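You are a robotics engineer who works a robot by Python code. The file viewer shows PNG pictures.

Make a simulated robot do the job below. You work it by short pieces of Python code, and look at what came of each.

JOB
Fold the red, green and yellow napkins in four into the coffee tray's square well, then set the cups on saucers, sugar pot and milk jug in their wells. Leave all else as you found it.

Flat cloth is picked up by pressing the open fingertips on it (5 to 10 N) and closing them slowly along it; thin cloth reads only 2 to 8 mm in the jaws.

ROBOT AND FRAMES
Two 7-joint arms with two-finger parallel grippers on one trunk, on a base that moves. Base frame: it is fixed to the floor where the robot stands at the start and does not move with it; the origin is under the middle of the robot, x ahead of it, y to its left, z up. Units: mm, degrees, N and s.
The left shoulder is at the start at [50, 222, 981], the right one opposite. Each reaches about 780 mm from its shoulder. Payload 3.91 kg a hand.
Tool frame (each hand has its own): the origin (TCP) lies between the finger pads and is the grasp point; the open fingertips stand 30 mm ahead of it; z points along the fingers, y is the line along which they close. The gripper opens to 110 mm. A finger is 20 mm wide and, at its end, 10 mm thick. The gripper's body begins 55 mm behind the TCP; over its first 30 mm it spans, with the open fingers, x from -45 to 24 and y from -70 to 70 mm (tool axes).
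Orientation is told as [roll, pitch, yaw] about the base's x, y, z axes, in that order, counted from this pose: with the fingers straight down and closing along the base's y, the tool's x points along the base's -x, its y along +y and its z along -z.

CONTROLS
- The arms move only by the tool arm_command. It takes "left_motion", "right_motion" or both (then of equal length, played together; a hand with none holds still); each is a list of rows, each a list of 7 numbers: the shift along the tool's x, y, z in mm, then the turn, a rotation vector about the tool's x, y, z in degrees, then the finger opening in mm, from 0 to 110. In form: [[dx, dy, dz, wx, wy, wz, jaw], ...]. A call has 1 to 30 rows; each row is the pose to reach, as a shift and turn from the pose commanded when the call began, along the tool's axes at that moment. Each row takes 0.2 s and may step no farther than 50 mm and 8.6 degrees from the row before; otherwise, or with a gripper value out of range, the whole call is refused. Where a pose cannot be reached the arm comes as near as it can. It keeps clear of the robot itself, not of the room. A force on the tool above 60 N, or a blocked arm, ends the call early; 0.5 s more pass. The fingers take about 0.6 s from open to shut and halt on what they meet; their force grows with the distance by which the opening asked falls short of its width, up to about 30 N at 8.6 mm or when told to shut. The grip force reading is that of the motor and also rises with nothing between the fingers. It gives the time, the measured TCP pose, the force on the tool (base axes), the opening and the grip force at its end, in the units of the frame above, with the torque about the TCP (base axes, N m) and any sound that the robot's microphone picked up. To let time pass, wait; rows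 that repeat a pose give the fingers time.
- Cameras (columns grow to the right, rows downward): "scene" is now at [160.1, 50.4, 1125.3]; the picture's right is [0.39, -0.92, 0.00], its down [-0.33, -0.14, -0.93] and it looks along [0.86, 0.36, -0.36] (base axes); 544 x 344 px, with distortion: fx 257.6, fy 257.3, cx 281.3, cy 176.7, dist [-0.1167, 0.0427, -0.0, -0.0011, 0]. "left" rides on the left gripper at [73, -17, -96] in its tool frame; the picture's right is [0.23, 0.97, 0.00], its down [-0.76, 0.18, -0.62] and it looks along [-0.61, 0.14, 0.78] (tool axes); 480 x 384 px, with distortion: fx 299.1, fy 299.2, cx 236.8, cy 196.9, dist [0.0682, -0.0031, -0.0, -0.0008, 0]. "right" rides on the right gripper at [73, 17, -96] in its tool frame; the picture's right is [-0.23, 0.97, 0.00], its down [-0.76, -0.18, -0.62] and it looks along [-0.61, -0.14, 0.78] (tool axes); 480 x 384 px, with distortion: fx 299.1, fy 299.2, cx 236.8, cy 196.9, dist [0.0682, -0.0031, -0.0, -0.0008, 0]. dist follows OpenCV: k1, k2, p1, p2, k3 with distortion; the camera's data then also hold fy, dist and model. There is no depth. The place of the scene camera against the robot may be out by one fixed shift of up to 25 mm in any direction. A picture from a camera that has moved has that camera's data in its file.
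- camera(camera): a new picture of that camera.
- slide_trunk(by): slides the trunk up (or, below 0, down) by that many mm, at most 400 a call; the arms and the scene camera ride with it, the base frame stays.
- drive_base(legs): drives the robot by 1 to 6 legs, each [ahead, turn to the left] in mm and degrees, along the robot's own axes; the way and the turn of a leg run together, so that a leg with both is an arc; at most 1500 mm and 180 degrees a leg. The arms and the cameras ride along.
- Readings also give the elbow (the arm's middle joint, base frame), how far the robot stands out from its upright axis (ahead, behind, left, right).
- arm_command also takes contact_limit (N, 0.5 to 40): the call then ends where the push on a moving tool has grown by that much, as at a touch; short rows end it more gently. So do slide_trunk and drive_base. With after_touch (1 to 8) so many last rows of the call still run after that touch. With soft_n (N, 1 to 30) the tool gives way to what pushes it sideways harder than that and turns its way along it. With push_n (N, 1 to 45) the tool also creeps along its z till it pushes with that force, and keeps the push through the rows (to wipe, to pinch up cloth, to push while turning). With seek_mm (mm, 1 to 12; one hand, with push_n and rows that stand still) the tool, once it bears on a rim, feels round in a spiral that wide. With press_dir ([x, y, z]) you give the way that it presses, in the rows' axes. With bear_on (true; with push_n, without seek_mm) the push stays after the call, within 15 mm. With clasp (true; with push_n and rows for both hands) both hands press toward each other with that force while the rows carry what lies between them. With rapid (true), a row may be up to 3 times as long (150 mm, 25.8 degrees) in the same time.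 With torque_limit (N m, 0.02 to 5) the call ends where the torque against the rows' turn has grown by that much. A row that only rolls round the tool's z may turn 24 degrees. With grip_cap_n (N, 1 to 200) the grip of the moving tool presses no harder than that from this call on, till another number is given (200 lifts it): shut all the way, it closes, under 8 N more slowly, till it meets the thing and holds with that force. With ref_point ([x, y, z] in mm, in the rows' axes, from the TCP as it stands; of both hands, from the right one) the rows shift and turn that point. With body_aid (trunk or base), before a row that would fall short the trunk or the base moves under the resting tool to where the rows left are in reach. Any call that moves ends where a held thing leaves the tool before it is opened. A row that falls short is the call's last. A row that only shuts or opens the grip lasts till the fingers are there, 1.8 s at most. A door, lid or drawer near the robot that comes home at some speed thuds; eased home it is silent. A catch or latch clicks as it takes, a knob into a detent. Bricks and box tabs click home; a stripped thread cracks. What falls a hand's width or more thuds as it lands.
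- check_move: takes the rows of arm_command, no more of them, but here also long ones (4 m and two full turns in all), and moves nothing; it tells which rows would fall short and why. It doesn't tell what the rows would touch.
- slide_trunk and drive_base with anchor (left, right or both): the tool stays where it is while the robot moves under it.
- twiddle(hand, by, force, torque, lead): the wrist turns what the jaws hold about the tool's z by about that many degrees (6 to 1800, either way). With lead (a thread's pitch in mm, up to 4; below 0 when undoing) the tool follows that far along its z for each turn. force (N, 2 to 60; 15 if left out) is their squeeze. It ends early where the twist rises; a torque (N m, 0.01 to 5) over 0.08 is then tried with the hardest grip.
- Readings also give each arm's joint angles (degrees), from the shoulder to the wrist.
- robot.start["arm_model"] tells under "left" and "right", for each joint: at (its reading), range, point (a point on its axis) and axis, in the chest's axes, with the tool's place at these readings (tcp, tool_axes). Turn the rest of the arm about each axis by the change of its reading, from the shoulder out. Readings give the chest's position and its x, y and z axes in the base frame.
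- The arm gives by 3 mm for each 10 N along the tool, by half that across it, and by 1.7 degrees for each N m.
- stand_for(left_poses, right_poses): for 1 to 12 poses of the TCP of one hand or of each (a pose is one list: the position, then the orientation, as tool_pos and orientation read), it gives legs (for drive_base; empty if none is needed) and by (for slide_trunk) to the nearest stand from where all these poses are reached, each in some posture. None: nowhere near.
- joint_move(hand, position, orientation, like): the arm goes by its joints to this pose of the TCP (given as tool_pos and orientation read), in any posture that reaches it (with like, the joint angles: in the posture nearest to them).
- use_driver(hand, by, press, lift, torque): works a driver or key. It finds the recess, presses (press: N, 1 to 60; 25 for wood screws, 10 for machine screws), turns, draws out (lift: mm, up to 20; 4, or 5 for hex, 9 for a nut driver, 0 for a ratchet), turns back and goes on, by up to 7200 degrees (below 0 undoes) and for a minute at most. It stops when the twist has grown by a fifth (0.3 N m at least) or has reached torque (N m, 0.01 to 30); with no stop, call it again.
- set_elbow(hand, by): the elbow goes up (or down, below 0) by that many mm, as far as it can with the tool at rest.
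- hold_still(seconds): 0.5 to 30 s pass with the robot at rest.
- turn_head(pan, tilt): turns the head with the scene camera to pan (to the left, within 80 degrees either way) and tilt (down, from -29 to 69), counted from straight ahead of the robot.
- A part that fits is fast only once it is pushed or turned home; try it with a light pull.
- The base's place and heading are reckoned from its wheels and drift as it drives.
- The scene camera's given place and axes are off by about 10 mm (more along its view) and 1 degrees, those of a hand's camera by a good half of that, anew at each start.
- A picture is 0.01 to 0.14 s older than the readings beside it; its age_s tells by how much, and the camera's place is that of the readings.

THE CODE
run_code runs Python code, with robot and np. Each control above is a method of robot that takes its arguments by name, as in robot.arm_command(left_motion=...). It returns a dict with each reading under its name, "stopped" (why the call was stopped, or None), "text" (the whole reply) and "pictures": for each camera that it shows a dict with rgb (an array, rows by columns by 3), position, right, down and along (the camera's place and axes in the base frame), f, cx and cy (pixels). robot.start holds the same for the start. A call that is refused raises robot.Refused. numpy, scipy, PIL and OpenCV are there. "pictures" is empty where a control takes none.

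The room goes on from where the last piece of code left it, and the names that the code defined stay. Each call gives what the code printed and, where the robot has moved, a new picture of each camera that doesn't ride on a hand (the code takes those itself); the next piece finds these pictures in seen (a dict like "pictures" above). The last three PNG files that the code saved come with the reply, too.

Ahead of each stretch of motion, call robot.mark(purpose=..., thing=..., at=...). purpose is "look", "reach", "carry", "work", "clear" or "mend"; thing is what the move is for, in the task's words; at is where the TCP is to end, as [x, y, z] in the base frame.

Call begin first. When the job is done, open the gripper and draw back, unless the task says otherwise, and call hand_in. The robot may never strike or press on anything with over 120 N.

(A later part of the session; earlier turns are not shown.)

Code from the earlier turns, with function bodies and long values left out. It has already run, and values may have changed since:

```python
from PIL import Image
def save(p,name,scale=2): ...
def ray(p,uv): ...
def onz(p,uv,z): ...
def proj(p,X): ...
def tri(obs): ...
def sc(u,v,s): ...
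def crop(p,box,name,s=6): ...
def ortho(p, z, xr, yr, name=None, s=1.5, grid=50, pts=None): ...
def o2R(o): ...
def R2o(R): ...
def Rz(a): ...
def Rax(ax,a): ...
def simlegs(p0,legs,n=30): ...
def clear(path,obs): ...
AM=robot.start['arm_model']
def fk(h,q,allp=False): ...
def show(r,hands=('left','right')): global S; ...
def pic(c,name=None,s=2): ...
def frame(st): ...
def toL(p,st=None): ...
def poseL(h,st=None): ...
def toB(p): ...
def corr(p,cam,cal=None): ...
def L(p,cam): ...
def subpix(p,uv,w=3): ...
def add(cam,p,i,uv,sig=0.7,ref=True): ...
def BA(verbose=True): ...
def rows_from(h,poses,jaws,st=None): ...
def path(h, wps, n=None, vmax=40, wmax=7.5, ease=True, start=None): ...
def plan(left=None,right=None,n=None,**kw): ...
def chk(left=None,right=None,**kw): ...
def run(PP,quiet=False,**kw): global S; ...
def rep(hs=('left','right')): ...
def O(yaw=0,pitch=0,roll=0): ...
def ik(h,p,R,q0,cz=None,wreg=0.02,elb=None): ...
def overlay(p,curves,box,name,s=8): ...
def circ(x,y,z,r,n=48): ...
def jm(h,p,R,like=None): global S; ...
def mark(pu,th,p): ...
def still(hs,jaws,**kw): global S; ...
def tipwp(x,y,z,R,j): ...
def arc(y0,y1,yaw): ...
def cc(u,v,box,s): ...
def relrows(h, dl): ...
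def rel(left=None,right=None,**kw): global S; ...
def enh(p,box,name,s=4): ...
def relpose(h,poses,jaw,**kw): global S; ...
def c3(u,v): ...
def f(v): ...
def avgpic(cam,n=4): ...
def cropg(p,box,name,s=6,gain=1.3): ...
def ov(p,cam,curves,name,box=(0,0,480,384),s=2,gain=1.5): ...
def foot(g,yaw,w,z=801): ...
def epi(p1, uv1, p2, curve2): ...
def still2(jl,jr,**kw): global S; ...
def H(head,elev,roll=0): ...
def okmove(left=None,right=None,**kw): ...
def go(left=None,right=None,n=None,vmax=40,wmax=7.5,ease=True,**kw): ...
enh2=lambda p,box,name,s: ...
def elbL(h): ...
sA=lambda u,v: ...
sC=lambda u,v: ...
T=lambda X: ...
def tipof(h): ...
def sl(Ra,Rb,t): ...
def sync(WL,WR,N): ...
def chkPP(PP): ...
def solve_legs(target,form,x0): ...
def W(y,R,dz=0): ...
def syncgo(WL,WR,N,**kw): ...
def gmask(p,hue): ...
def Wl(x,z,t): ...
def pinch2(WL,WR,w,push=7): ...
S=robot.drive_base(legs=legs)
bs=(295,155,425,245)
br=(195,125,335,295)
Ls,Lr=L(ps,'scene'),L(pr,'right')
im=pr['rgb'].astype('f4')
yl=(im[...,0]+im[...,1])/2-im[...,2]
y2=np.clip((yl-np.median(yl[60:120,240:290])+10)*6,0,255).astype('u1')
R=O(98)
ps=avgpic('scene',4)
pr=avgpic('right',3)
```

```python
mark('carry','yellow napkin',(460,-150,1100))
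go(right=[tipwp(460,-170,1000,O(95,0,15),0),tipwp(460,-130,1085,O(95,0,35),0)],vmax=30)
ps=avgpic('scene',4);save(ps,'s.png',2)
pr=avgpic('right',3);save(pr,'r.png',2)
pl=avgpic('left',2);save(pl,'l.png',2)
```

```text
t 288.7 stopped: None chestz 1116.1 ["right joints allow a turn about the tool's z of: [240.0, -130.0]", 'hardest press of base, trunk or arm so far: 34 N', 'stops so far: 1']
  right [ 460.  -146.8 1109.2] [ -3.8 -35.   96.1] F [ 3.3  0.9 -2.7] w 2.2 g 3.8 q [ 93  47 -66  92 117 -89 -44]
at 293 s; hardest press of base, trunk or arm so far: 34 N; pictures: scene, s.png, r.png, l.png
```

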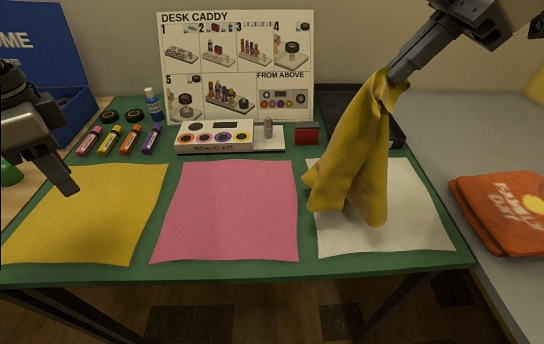

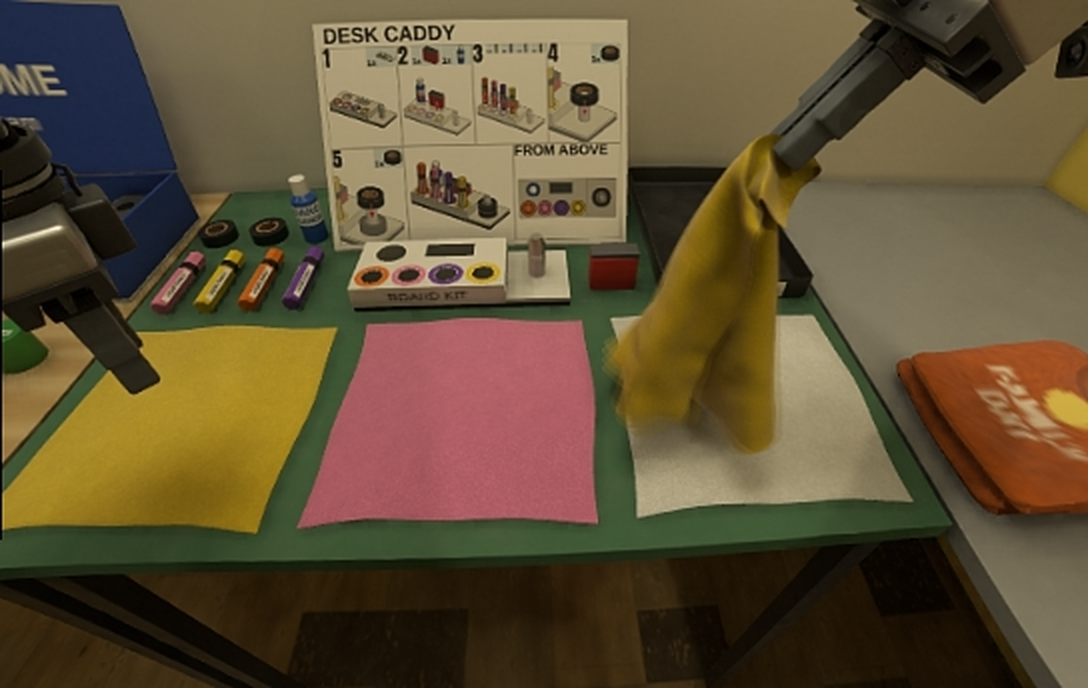

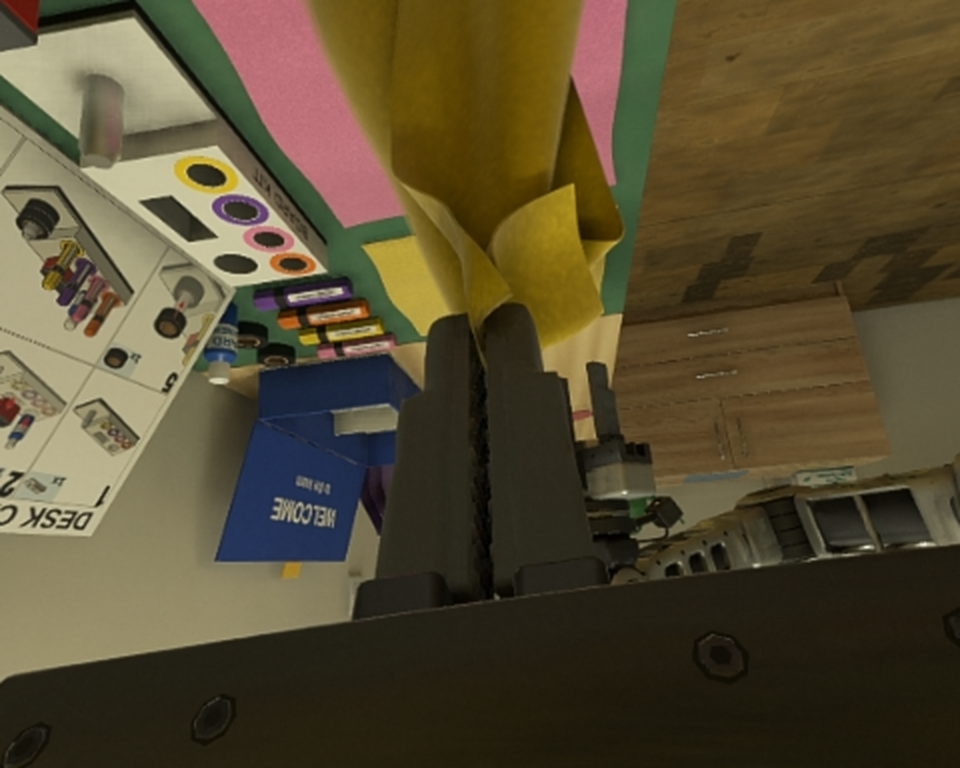

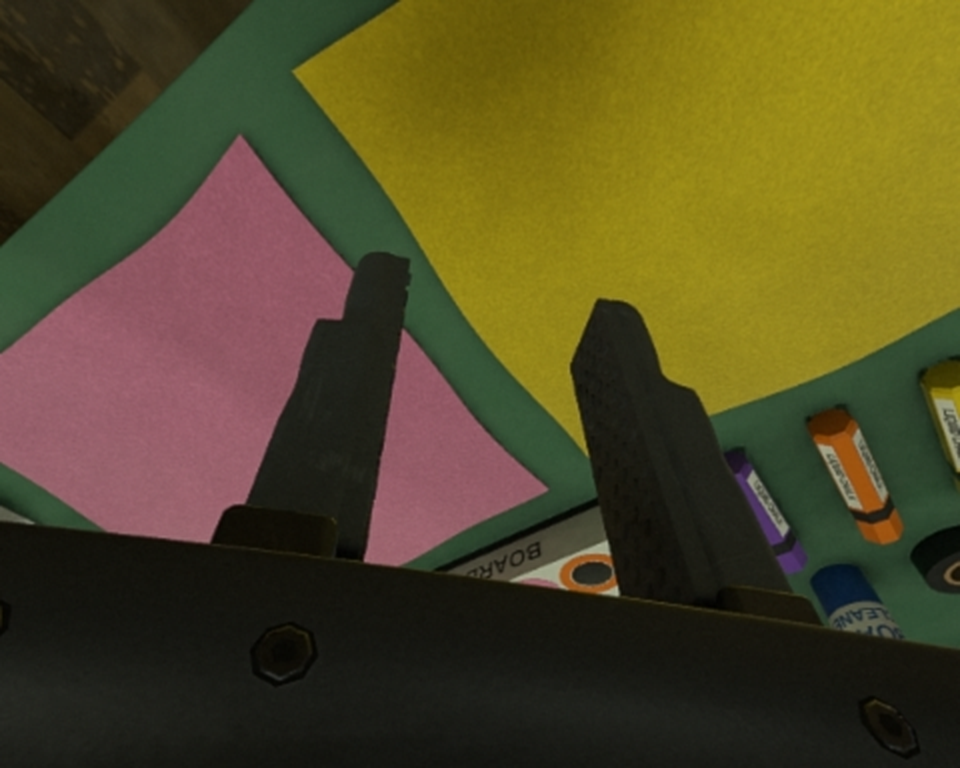

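```python
r=robot.camera(camera='scene');print(r['text'][:900])
ps=avgpic('scene',4);cropg(ps,(280,40,440,250),'a.png',5,1.4)
pr=avgpic('right',3);cropg(pr,(140,0,340,220),'b.png',4,1.5)
```

```text
taken
at 293 s; hardest press of base, trunk or arm so far: 34 N; pictures: a.png, b.png
```

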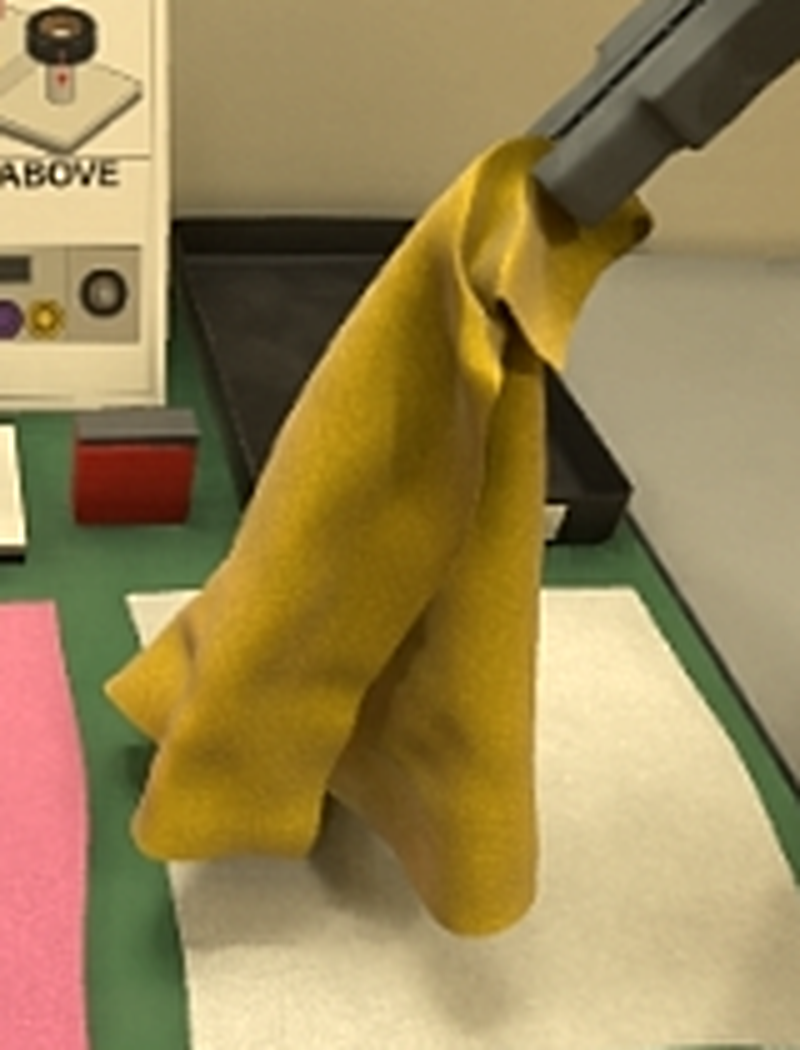

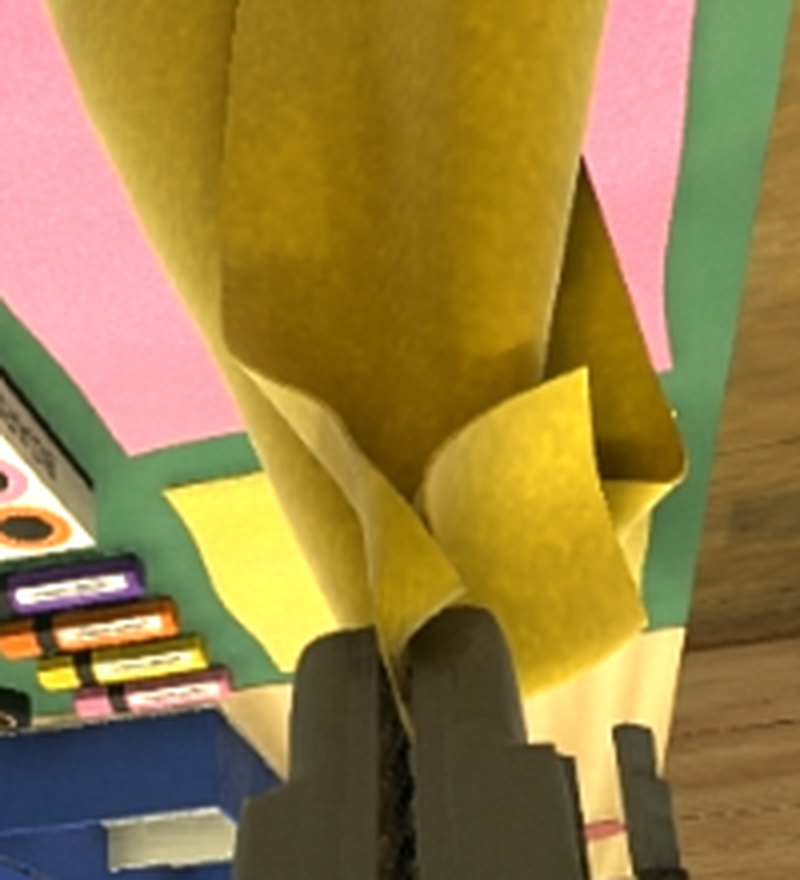

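```python
print(S['text'].split('trunk')[1][:60])
ql=S['left_joint angles'];qr=S['right_joint angles']
for hd,el in [(-40,60),(-40,75),(-60,60),(-60,75),(-75,75),(-90,75),(-90,90)]:
    R=H(hd,el,0);p=np.array([440,-20,950.])-30*R[:,2]
    q,e,elb=ik('left',p,R,ql,cz=1231);print(hd,el,q.round(),round(e,1),elb.round())
for yaw in (95,30,-25,-60):
    R=O(yaw,0,35);p=np.array([480,-80,1215.])-30*R[:,2]
    q,e,elb=ik('right',p,R,qr,cz=1231);qr=q;print(yaw,q.round(),round(e,1),elb.round())
print(AM['left']['range'],AM['right']['range'])
```

```text
travel left (down, up): [-356.0, 127.0]
robot x, y, heading
-40 60 [ 31.  33. -64. 122.   8. -52.  41.] 0.0 [ 192.  368. -218.]
-40 75 [  1.  19. -38. 118.   9. -31.   8.] 0.0 [  71.  309. -285.]
-60 60 [ 38.  40. -64. 115.  45. -35.   7.] 0.0 [ 206.  398. -184.]
-60 75 [ 25.  39. -57. 111.  54. -16. -13.] 0.0 [ 163.  397. -214.]
-75 75 [ 28.  36. -51. 101. 103. -32. -63.] 0.0 [ 177.  385. -215.]
-90 75 [ 32.  29. -46.  87. 112. -55. -77.] 0.0 [ 202.  356. -219.]
-90 90 [ 23.  20. -33.  78. 119. -65. -92.] 0.0 [ 176.  313. -255.]
95 [ 98.  38. -71.  84. 117. -87. -42.] 0.0 [ 293. -389.   42.]
30 [103.  39. -79.  84. 122. -83.  21.] 0.0 [ 286. -394.   61.]
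-25 [107.  39. -83.  84. 125. -81.  75.] 0.0 [ 282. -395.   72.]
-60 [108.  39. -85.  84. 126. -81. 109.] 0.0 [ 281. -395.   75.]
[[-66.0, 170.0], [-23.0, 147.0], [-147.0, 147.0], [2.0, 144.0], [-164.0, 164.0], [-115.0, 115.0], [-172.0, 172.0]] [[-66.0, 170.0], [-23.0, 147.0], [-147.0, 147.0], [2.0, 144.0], [-164.0, 164.0], [-115.0, 115.0], [-172.0, 172.0]]
at 293 s; hardest press of base, trunk or arm so far: 34 N; pictures: none, as the robot has not moved
```

```python
mark('carry','yellow napkin',(460,-147,1224))
S=robot.slide_trunk(by=115);rep()
RL=H(-80,65,0)
WL=[(np.array([420,250,1020.]),H(-65,35,0),45),tipwp(440,110,960,RL,45)]
WR=[tipwp(465,-125,1212,O(20,0,30),0),tipwp(465,-115,1215,O(-70,0,27),0)]
chk(left=WL,right=WR,wmax=6.5)
```

```text
t 294.8 stopped: None chestz 1228.4 ['hardest press of base, trunk or arm so far: 34 N', 'stops so far: 1']
  left [ 399.8  320.5 1094.6] [ -0.1   0.2 -44.9] F [-1.4 -0.2  0.1] w 40.6 g 0.0 q [  86   69  -74  110   93 -102   -3]
  right [ 459.8 -147.  1223. ] [ -3.8 -34.9  96.1] F [ 2.4  2.5 -2.3] w 2.2 g 3.6 q [ 94  47 -67  92 117 -89 -44]
30 every row is in reach
at 295 s; hardest press of base, trunk or arm so far: 34 N; pictures: scene
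```

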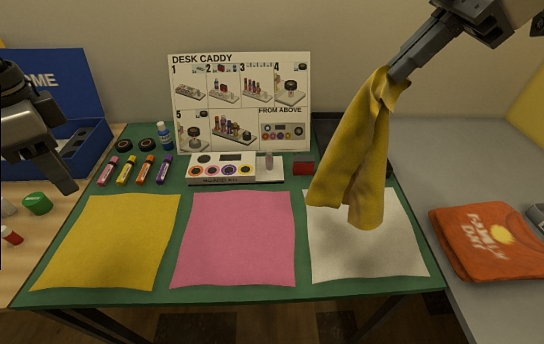

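```python
ps=avgpic('scene',5);bs=(280,40,440,250);cropg(ps,bs,'a.png',5,1.5)
pl=avgpic('left',2);save(pl,'l.png',2)
```

```text
at 298 s; hardest press of base, trunk or arm so far: 34 N; pictures: a.png, l.png
```

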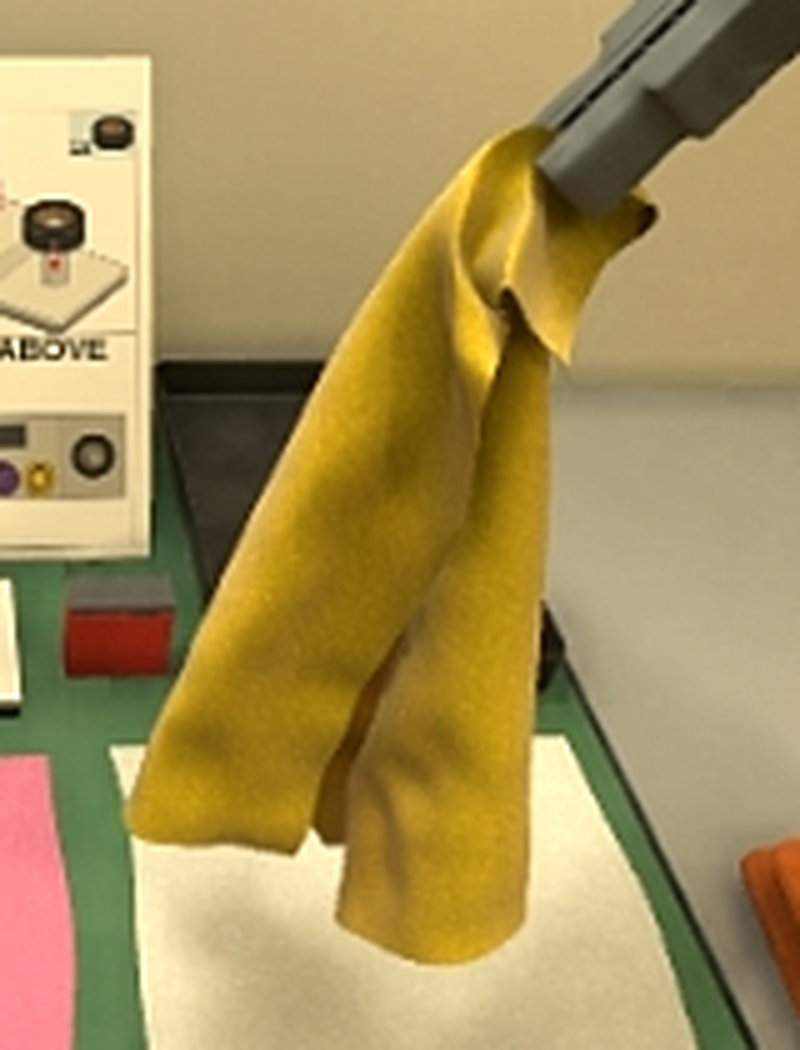

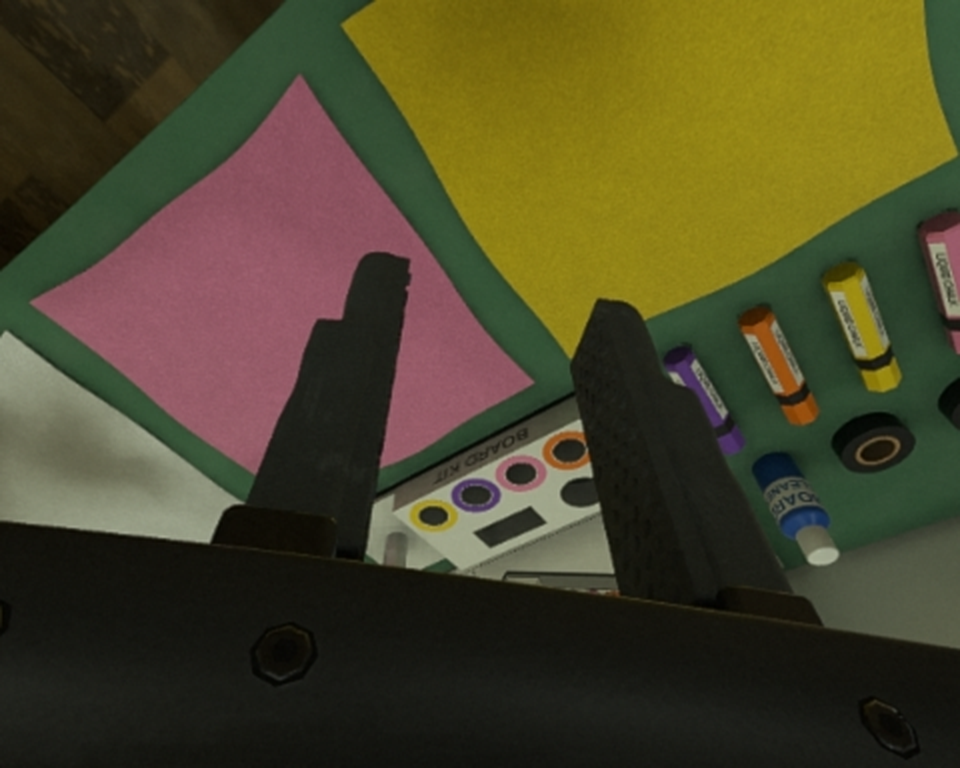

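```python
mark('reach','yellow napkin',(436,83,973))
go(left=WL,right=WR,wmax=6.5)
S=robot.hold_still(seconds=1.0)
ps=avgpic('scene',1);save(ps,'s.png',2)
pl=avgpic('left',1);Image.fromarray(np.clip(pl['rgb'][::-1,::-1]*1.4,0,255).astype('u1')).resize((960,768),Image.LANCZOS).save('l.png')
```

```text
t 304.0 stopped: None chestz 1227.9 ["left joints allow a turn about the tool's z of: [100.0, -270.0]", "right joints allow a turn about the tool's z of: [70.0, -300.0]", 'hardest press of base, trunk or arm so far: 34 N', 'stops so far: 1']
  left [435.2 136.6 974.5] [  0.1 -65.  -79.9] F [-1.   0.3  2.7] w 43.4 g 0.0 q [ 47  60 -68 101 132 -40 -78]
  right [ 464.2 -129.  1243. ] [  9.8  25.2 -68.1] F [-2.4 -1.7 -0.1] w 2.2 g 4.1 q [114  42 -90  87 125 -86 120]
at 305 s; hardest press of base, trunk or arm so far: 34 N; pictures: scene, s.png, l.png
```

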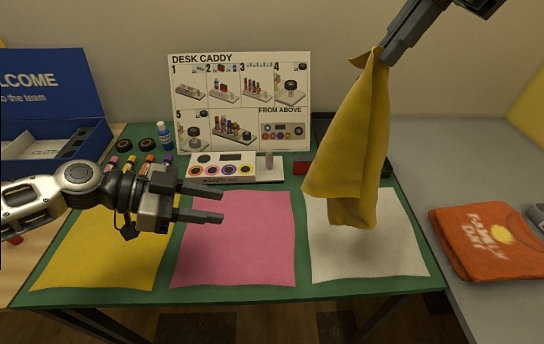

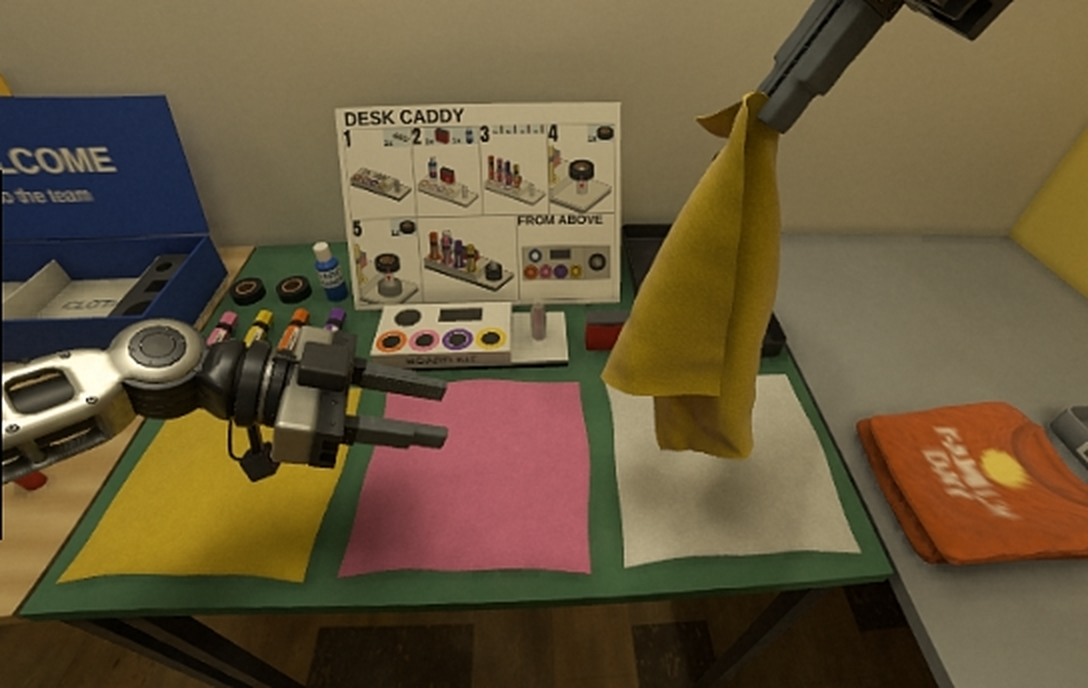

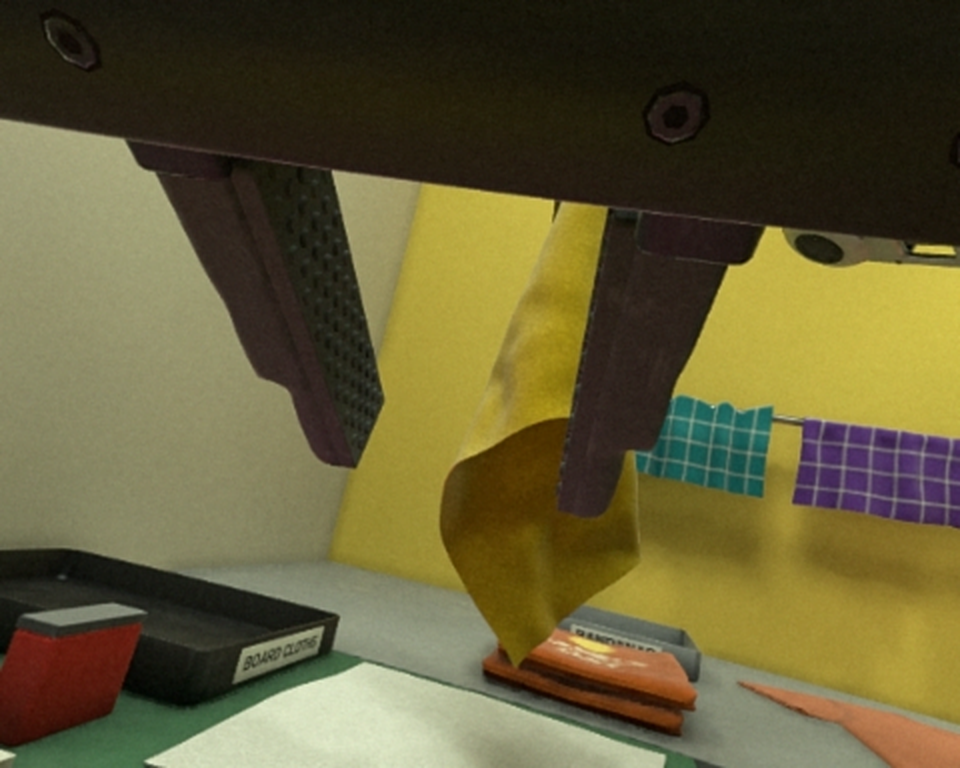

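```python
pr=avgpic('right',3);cropg(pr,(100,0,400,300),'r.png',3,1.4)
ps=avgpic('scene',4);cropg(ps,bs,'a.png',5,1.5)
pl=avgpic('left',3)
Ls,Lr,Ll=L(ps,'scene'),L(pr,'right'),L(pl,'left')
print(Lr['position'],Lr['along'],Ll['position'],Ls['position'])
ortho(Lr,930,(330,600),(-260,20),'o.png',s=3,grid=20)
```

```text
[ 451.   -99.5 1360.2] [ 0.1 -0.2 -1. ] [396.1 238.2 949.8] [ 148.     5.9 1327.1]
at 305 s; hardest press of base, trunk or arm so far: 34 N; pictures: r.png, a.png, o.png
```

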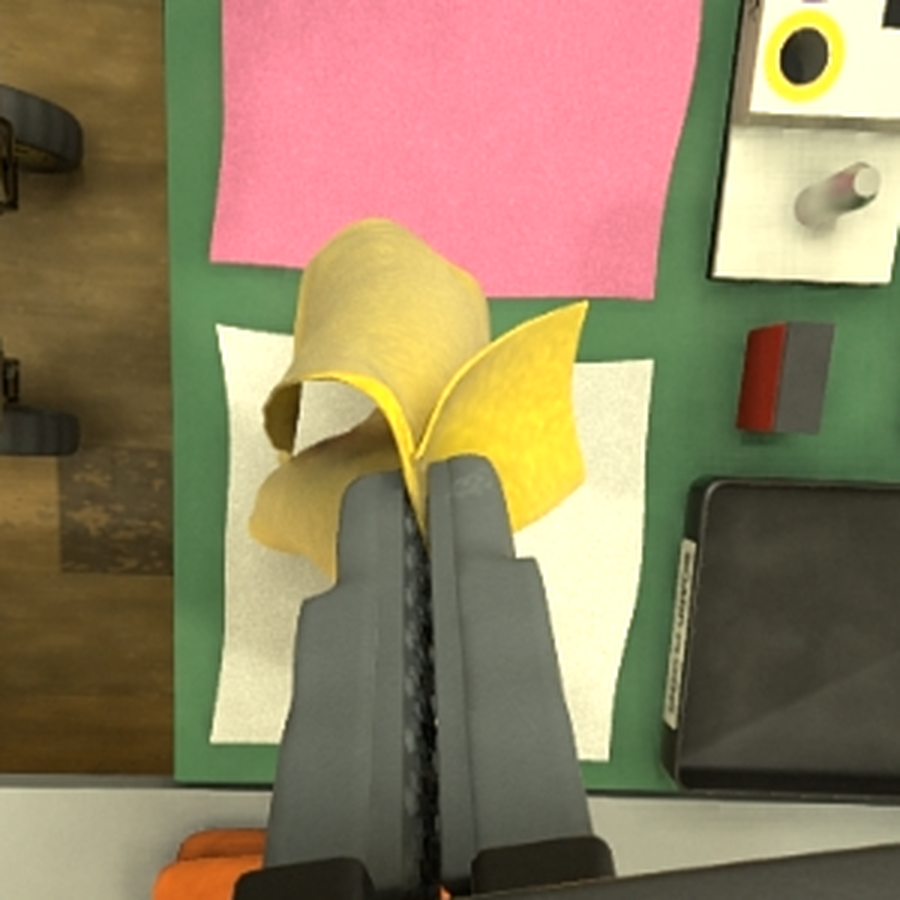

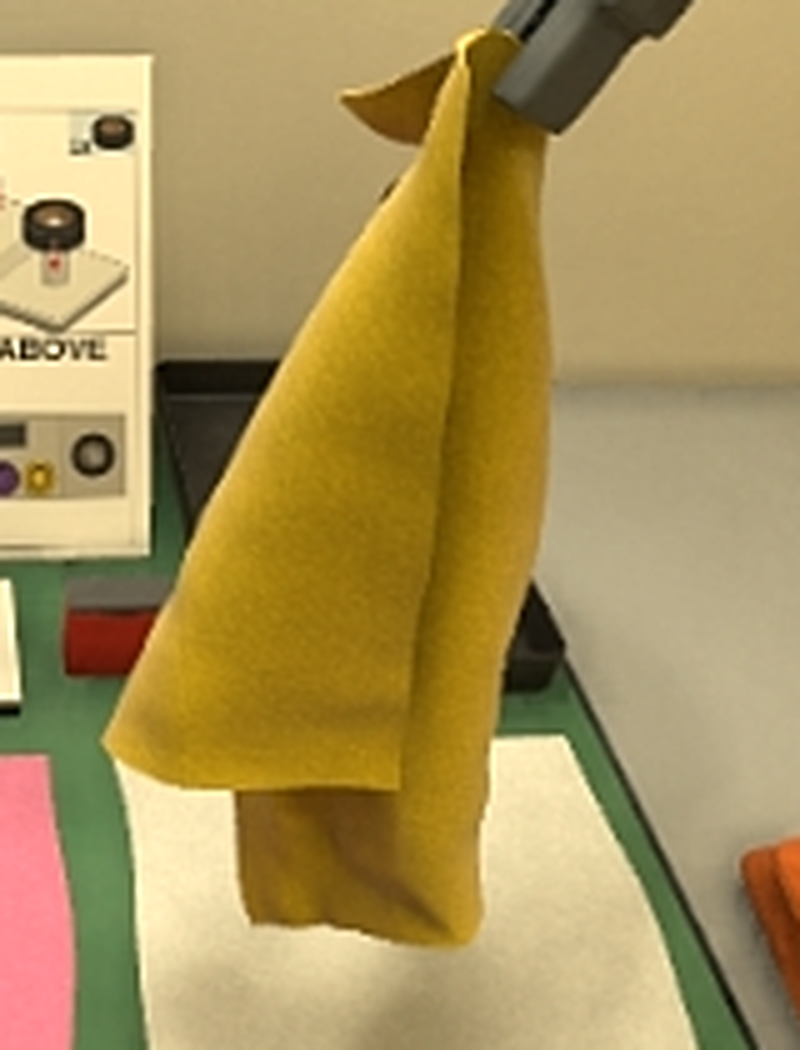

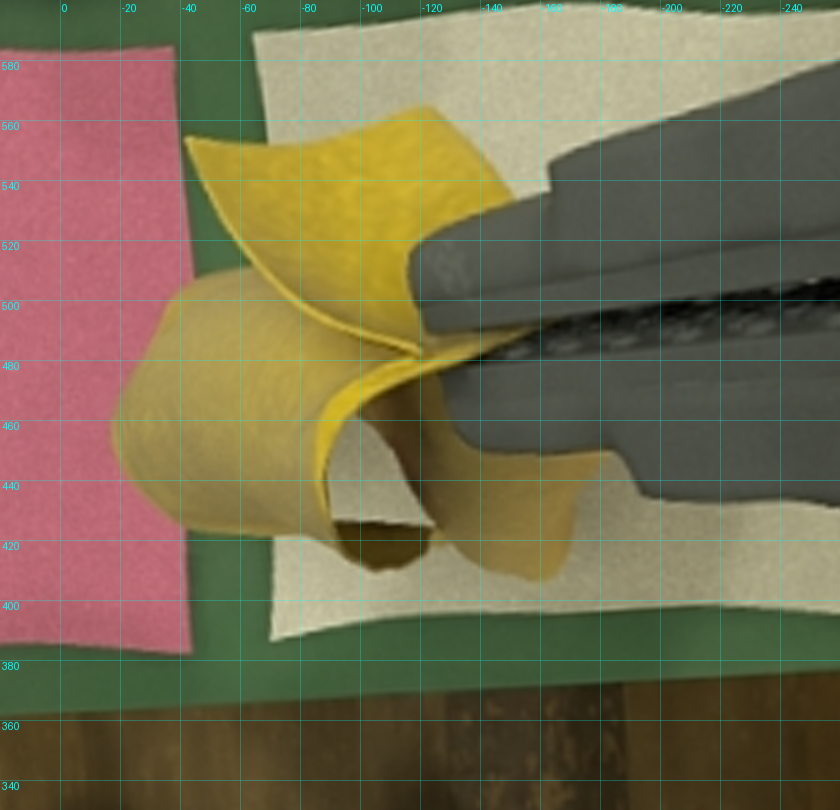

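```python
mark('work','yellow napkin',(460,-129,1243))
go(right=[tipwp(455,-115,1215,O(-25,0,27),0)],wmax=5)
S=robot.hold_still(seconds=0.5)
def flip(p,name,g=1.4,s=2): Image.fromarray(np.clip(p['rgb'][::-1,::-1]*g,0,255).astype('u1')).resize((480*s,384*s),Image.LANCZOS).save(name)
ps=avgpic('scene',1);cropg(ps,bs,'a.png',5,1.5)
pl=avgpic('left',1);flip(pl,'l.png')
pr=avgpic('right',1)
Ls,Lr,Ll=L(ps,'scene'),L(pr,'right'),L(pl,'left')
ortho(Lr,930,(330,600),(-260,20),'o.png',s=3,grid=20)
```

```text
t 307.8 stopped: None chestz 1229.0 ["right joints allow a turn about the tool's z of: [100.0, -250.0]", 'hardest press of base, trunk or arm so far: 34 N', 'stops so far: 1']
  right [ 455.6 -128.3 1241.9] [ 24.6  11.1 -22.3] F [ 0.4 -1.2 -0.7] w 2.2 g 4.3 q [109  42 -83  89 122 -89  78]
at 309 s; hardest press of base, trunk or arm so far: 34 N; pictures: scene, a.png, l.png, o.png
```

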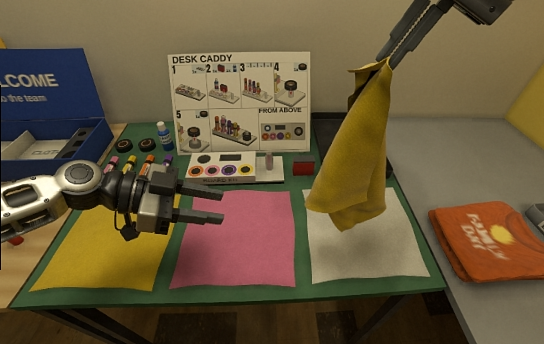

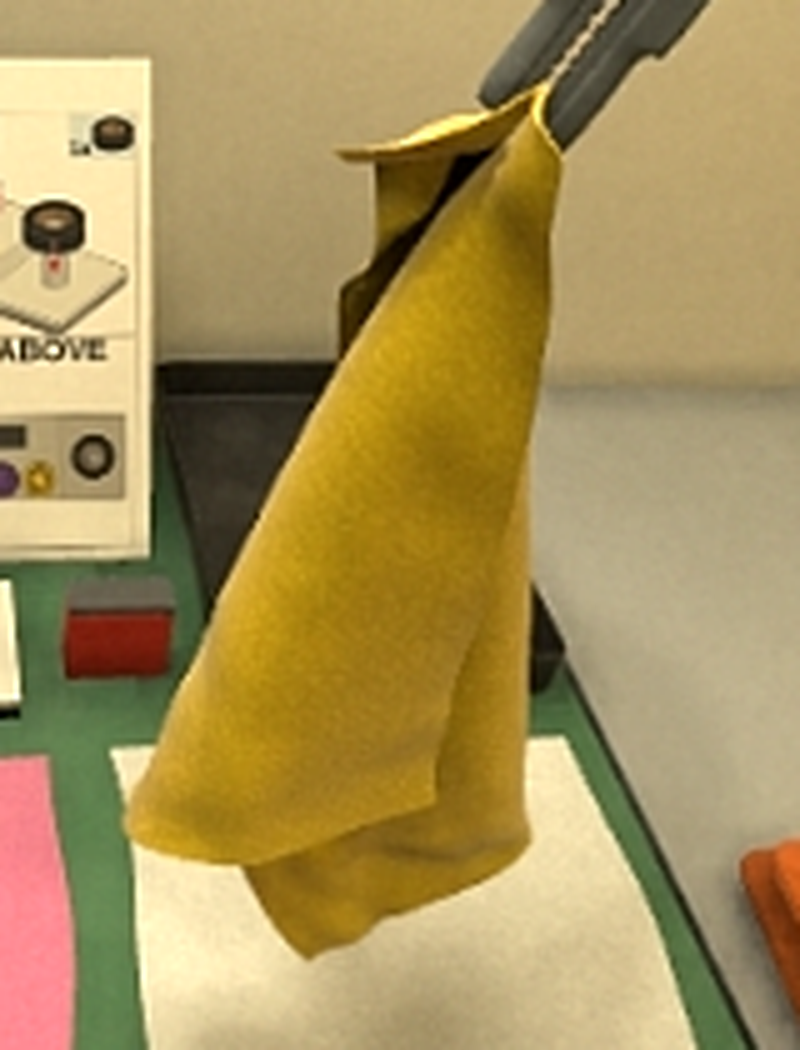

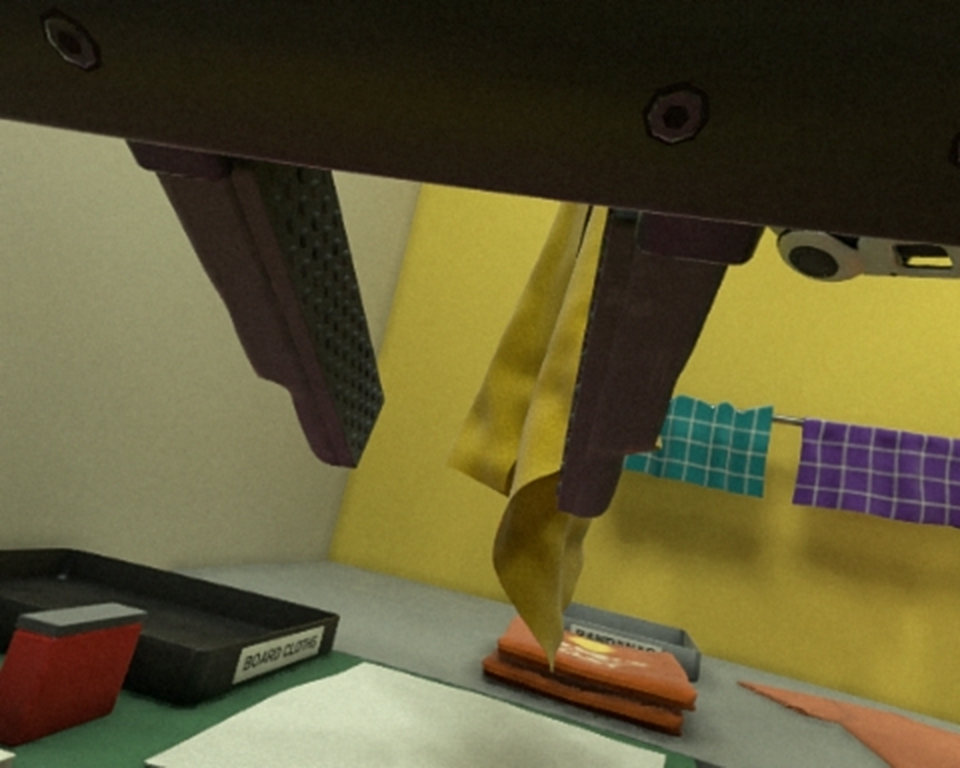

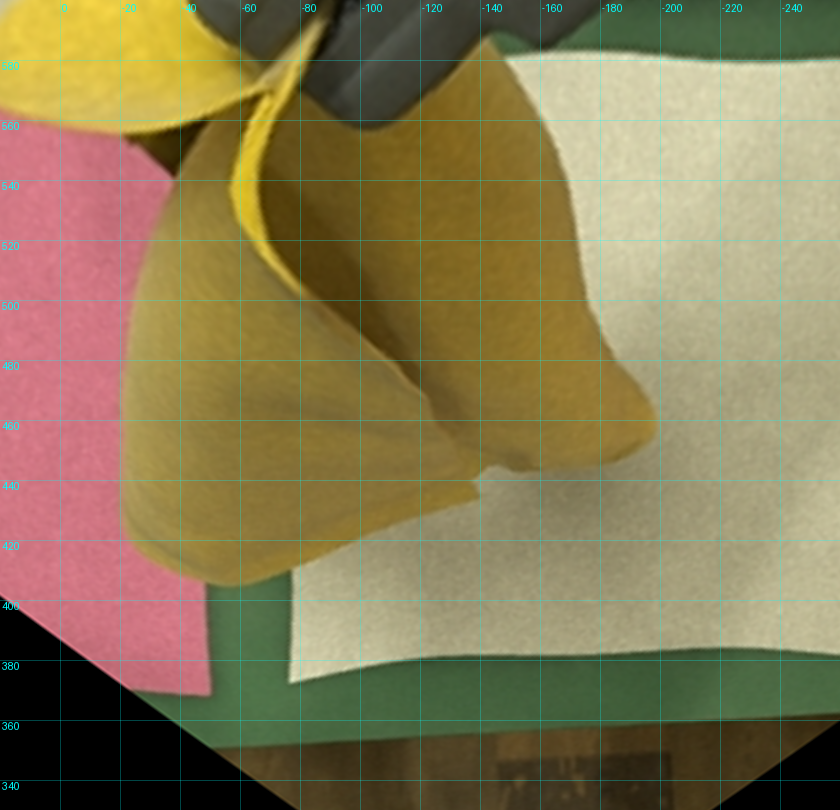

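```python
pl=avgpic('left',8);Ll=L(pl,'left')
def fcrop(p,box,name,s=6,g=1.5):
    q=dict(p);q['rgb']=p['rgb'][::-1,::-1].copy();cropg(q,box,name,s,g)
def fcc(u,v,box,s):
    a,b=cc(u,v,box,s);return (479-a,383-b)
bl=(205,95,325,265)
fcrop(pl,bl,'l.png',6,1.6)
pr=avgpic('right',3);Lr=L(pr,'right');cropg(pr,(120,0,400,260),'r.png',3,1.5)
```

```text
at 309 s; hardest press of base, trunk or arm so far: 34 N; pictures: l.png, r.png
```

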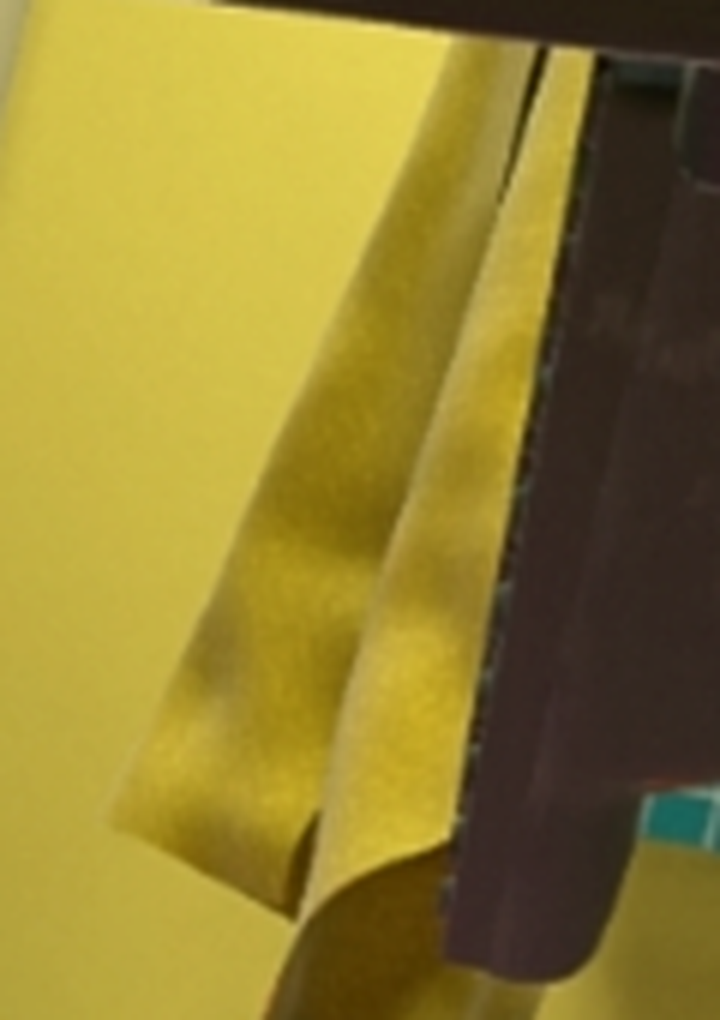

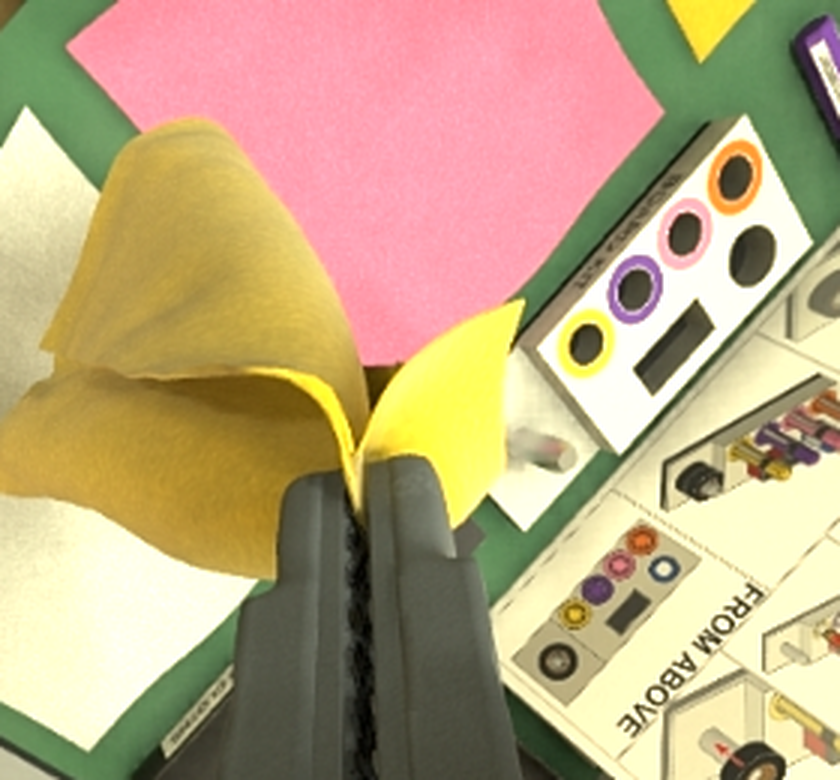

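```python
Ll1=Ll;uvB1=fcc(295,918,bl,6);uvF1=fcc(105,825,bl,6)
print([onz(Ll1,uvB1,z) for z in (925,930,935)])
d=ray(Ll1,uvB1)[0];print([ (Ll1['position']+d*t).round() for t in (300,340,380)])
RL=H(-90,68,0)
mark('reach','yellow napkin',(505,45,965))
go(left=[tipwp(505,20,955,RL,45)],vmax=30)
pl=avgpic('left',4);Ll=L(pl,'left');flip(pl,'l.png')
ps=avgpic('scene',2);save(ps,'s.png',2)
```

```text
[array([225.6, 918.1, 925. ]), array([260. , 780.7, 930. ]), array([294.5, 643.3, 935. ])]
[array([469., -53., 960.]), array([479., -91., 962.]), array([ 488., -130.,  963.])]
t 310.3 stopped: None chestz 1228.5 ["left joints allow a turn about the tool's z of: [90.0, -270.0]", 'hardest press of base, trunk or arm so far: 34 N', 'stops so far: 1']
  left [504.9  46.9 966.1] [  0.2 -68.  -90.6] F [-0.6  1.5  1.3] w 43.4 g 0.0 q [ 55  34 -69  73 132 -54 -84]
at 310 s; hardest press of base, trunk or arm so far: 34 N; pictures: scene, l.png, s.png
```

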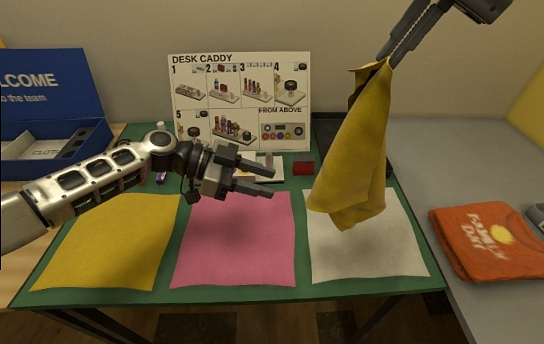

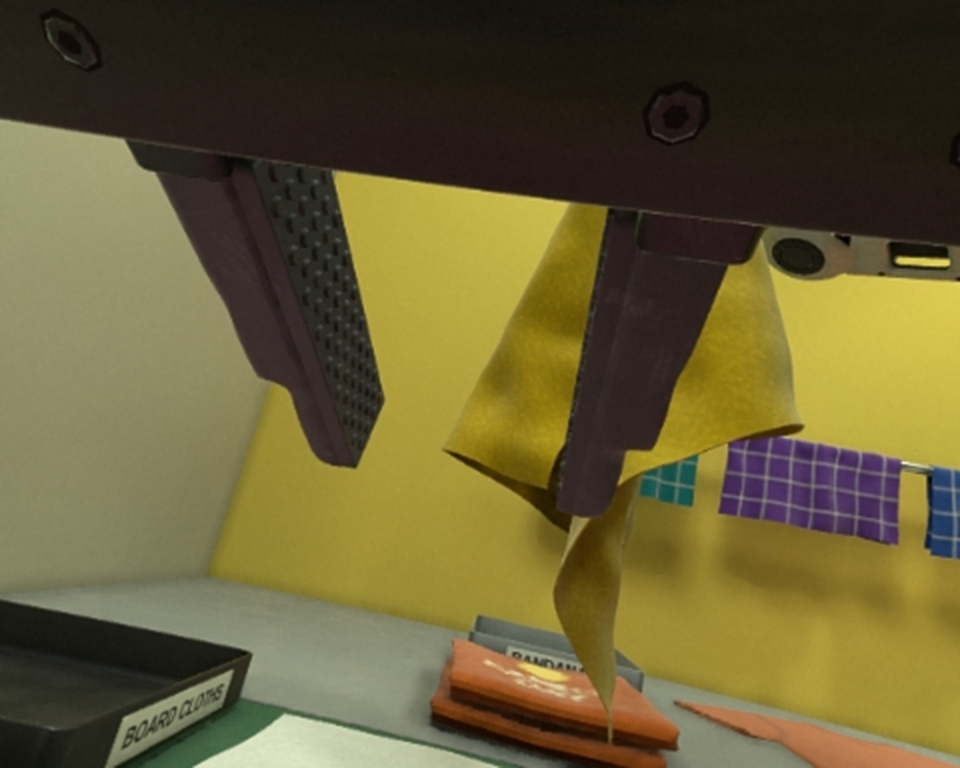

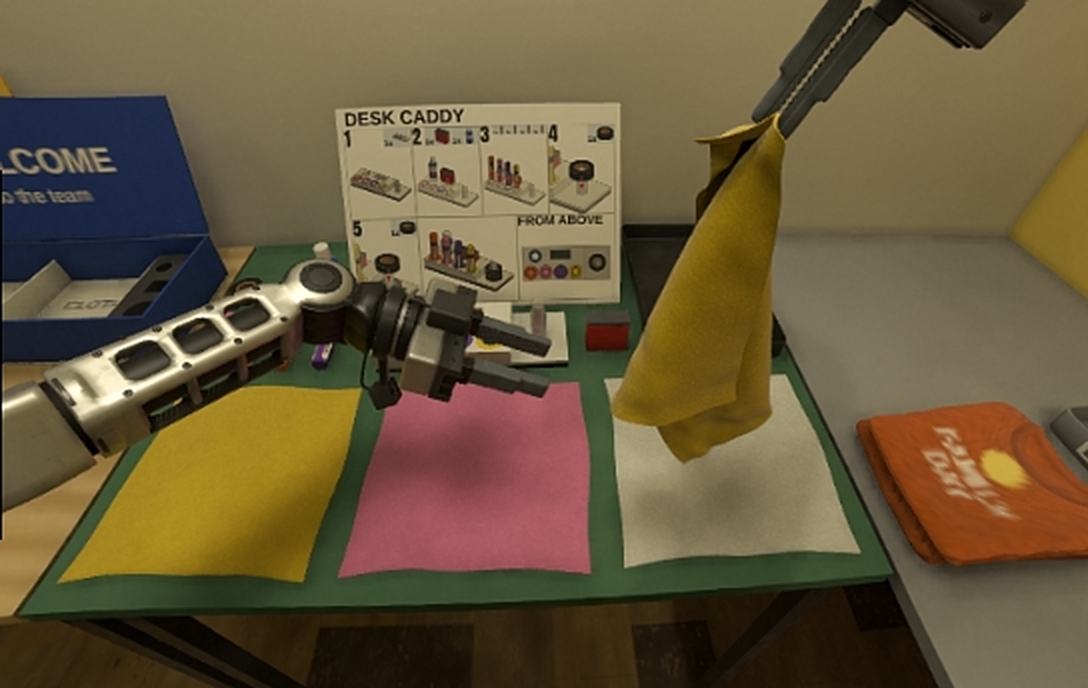

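```python
pl=avgpic('left',8);Ll2=L(pl,'left')
bl2=(210,170,330,320);fcrop(pl,bl2,'l.png',7,1.7)
uvB2=(479-sc(548,488,2)[0],383-sc(548,488,2)[1]);uvF2=(479-sc(445,450,2)[0],383-sc(445,450,2)[1])
print(tri([(Ll1,uvB1),(Ll2,uvB2)]),tri([(Ll1,uvF1),(Ll2,uvF2)]))
f2=lambda u,v:(479-sc(u,v,2)[0],383-sc(u,v,2)[1])
print('C',tri([(Ll1,f2(553,668)),(Ll2,f2(610,741))]))
print('wall',tri([(Ll1,f2(493,555)),(Ll2,f2(554,597))]))
```

```text
(array([ 484.2, -110.7,  964.2]), [1.8, 1.8]) (array([ 536.7, -136.6,  975.7]), [1.0, 1.0])
C (array([ 443.9, -125.1,  876.9]), [0.6, 0.6])
wall (array([476.3, -74.7, 927.8]), [2.6, 2.6])
at 310 s; hardest press of base, trunk or arm so far: 34 N; pictures: l.png
```

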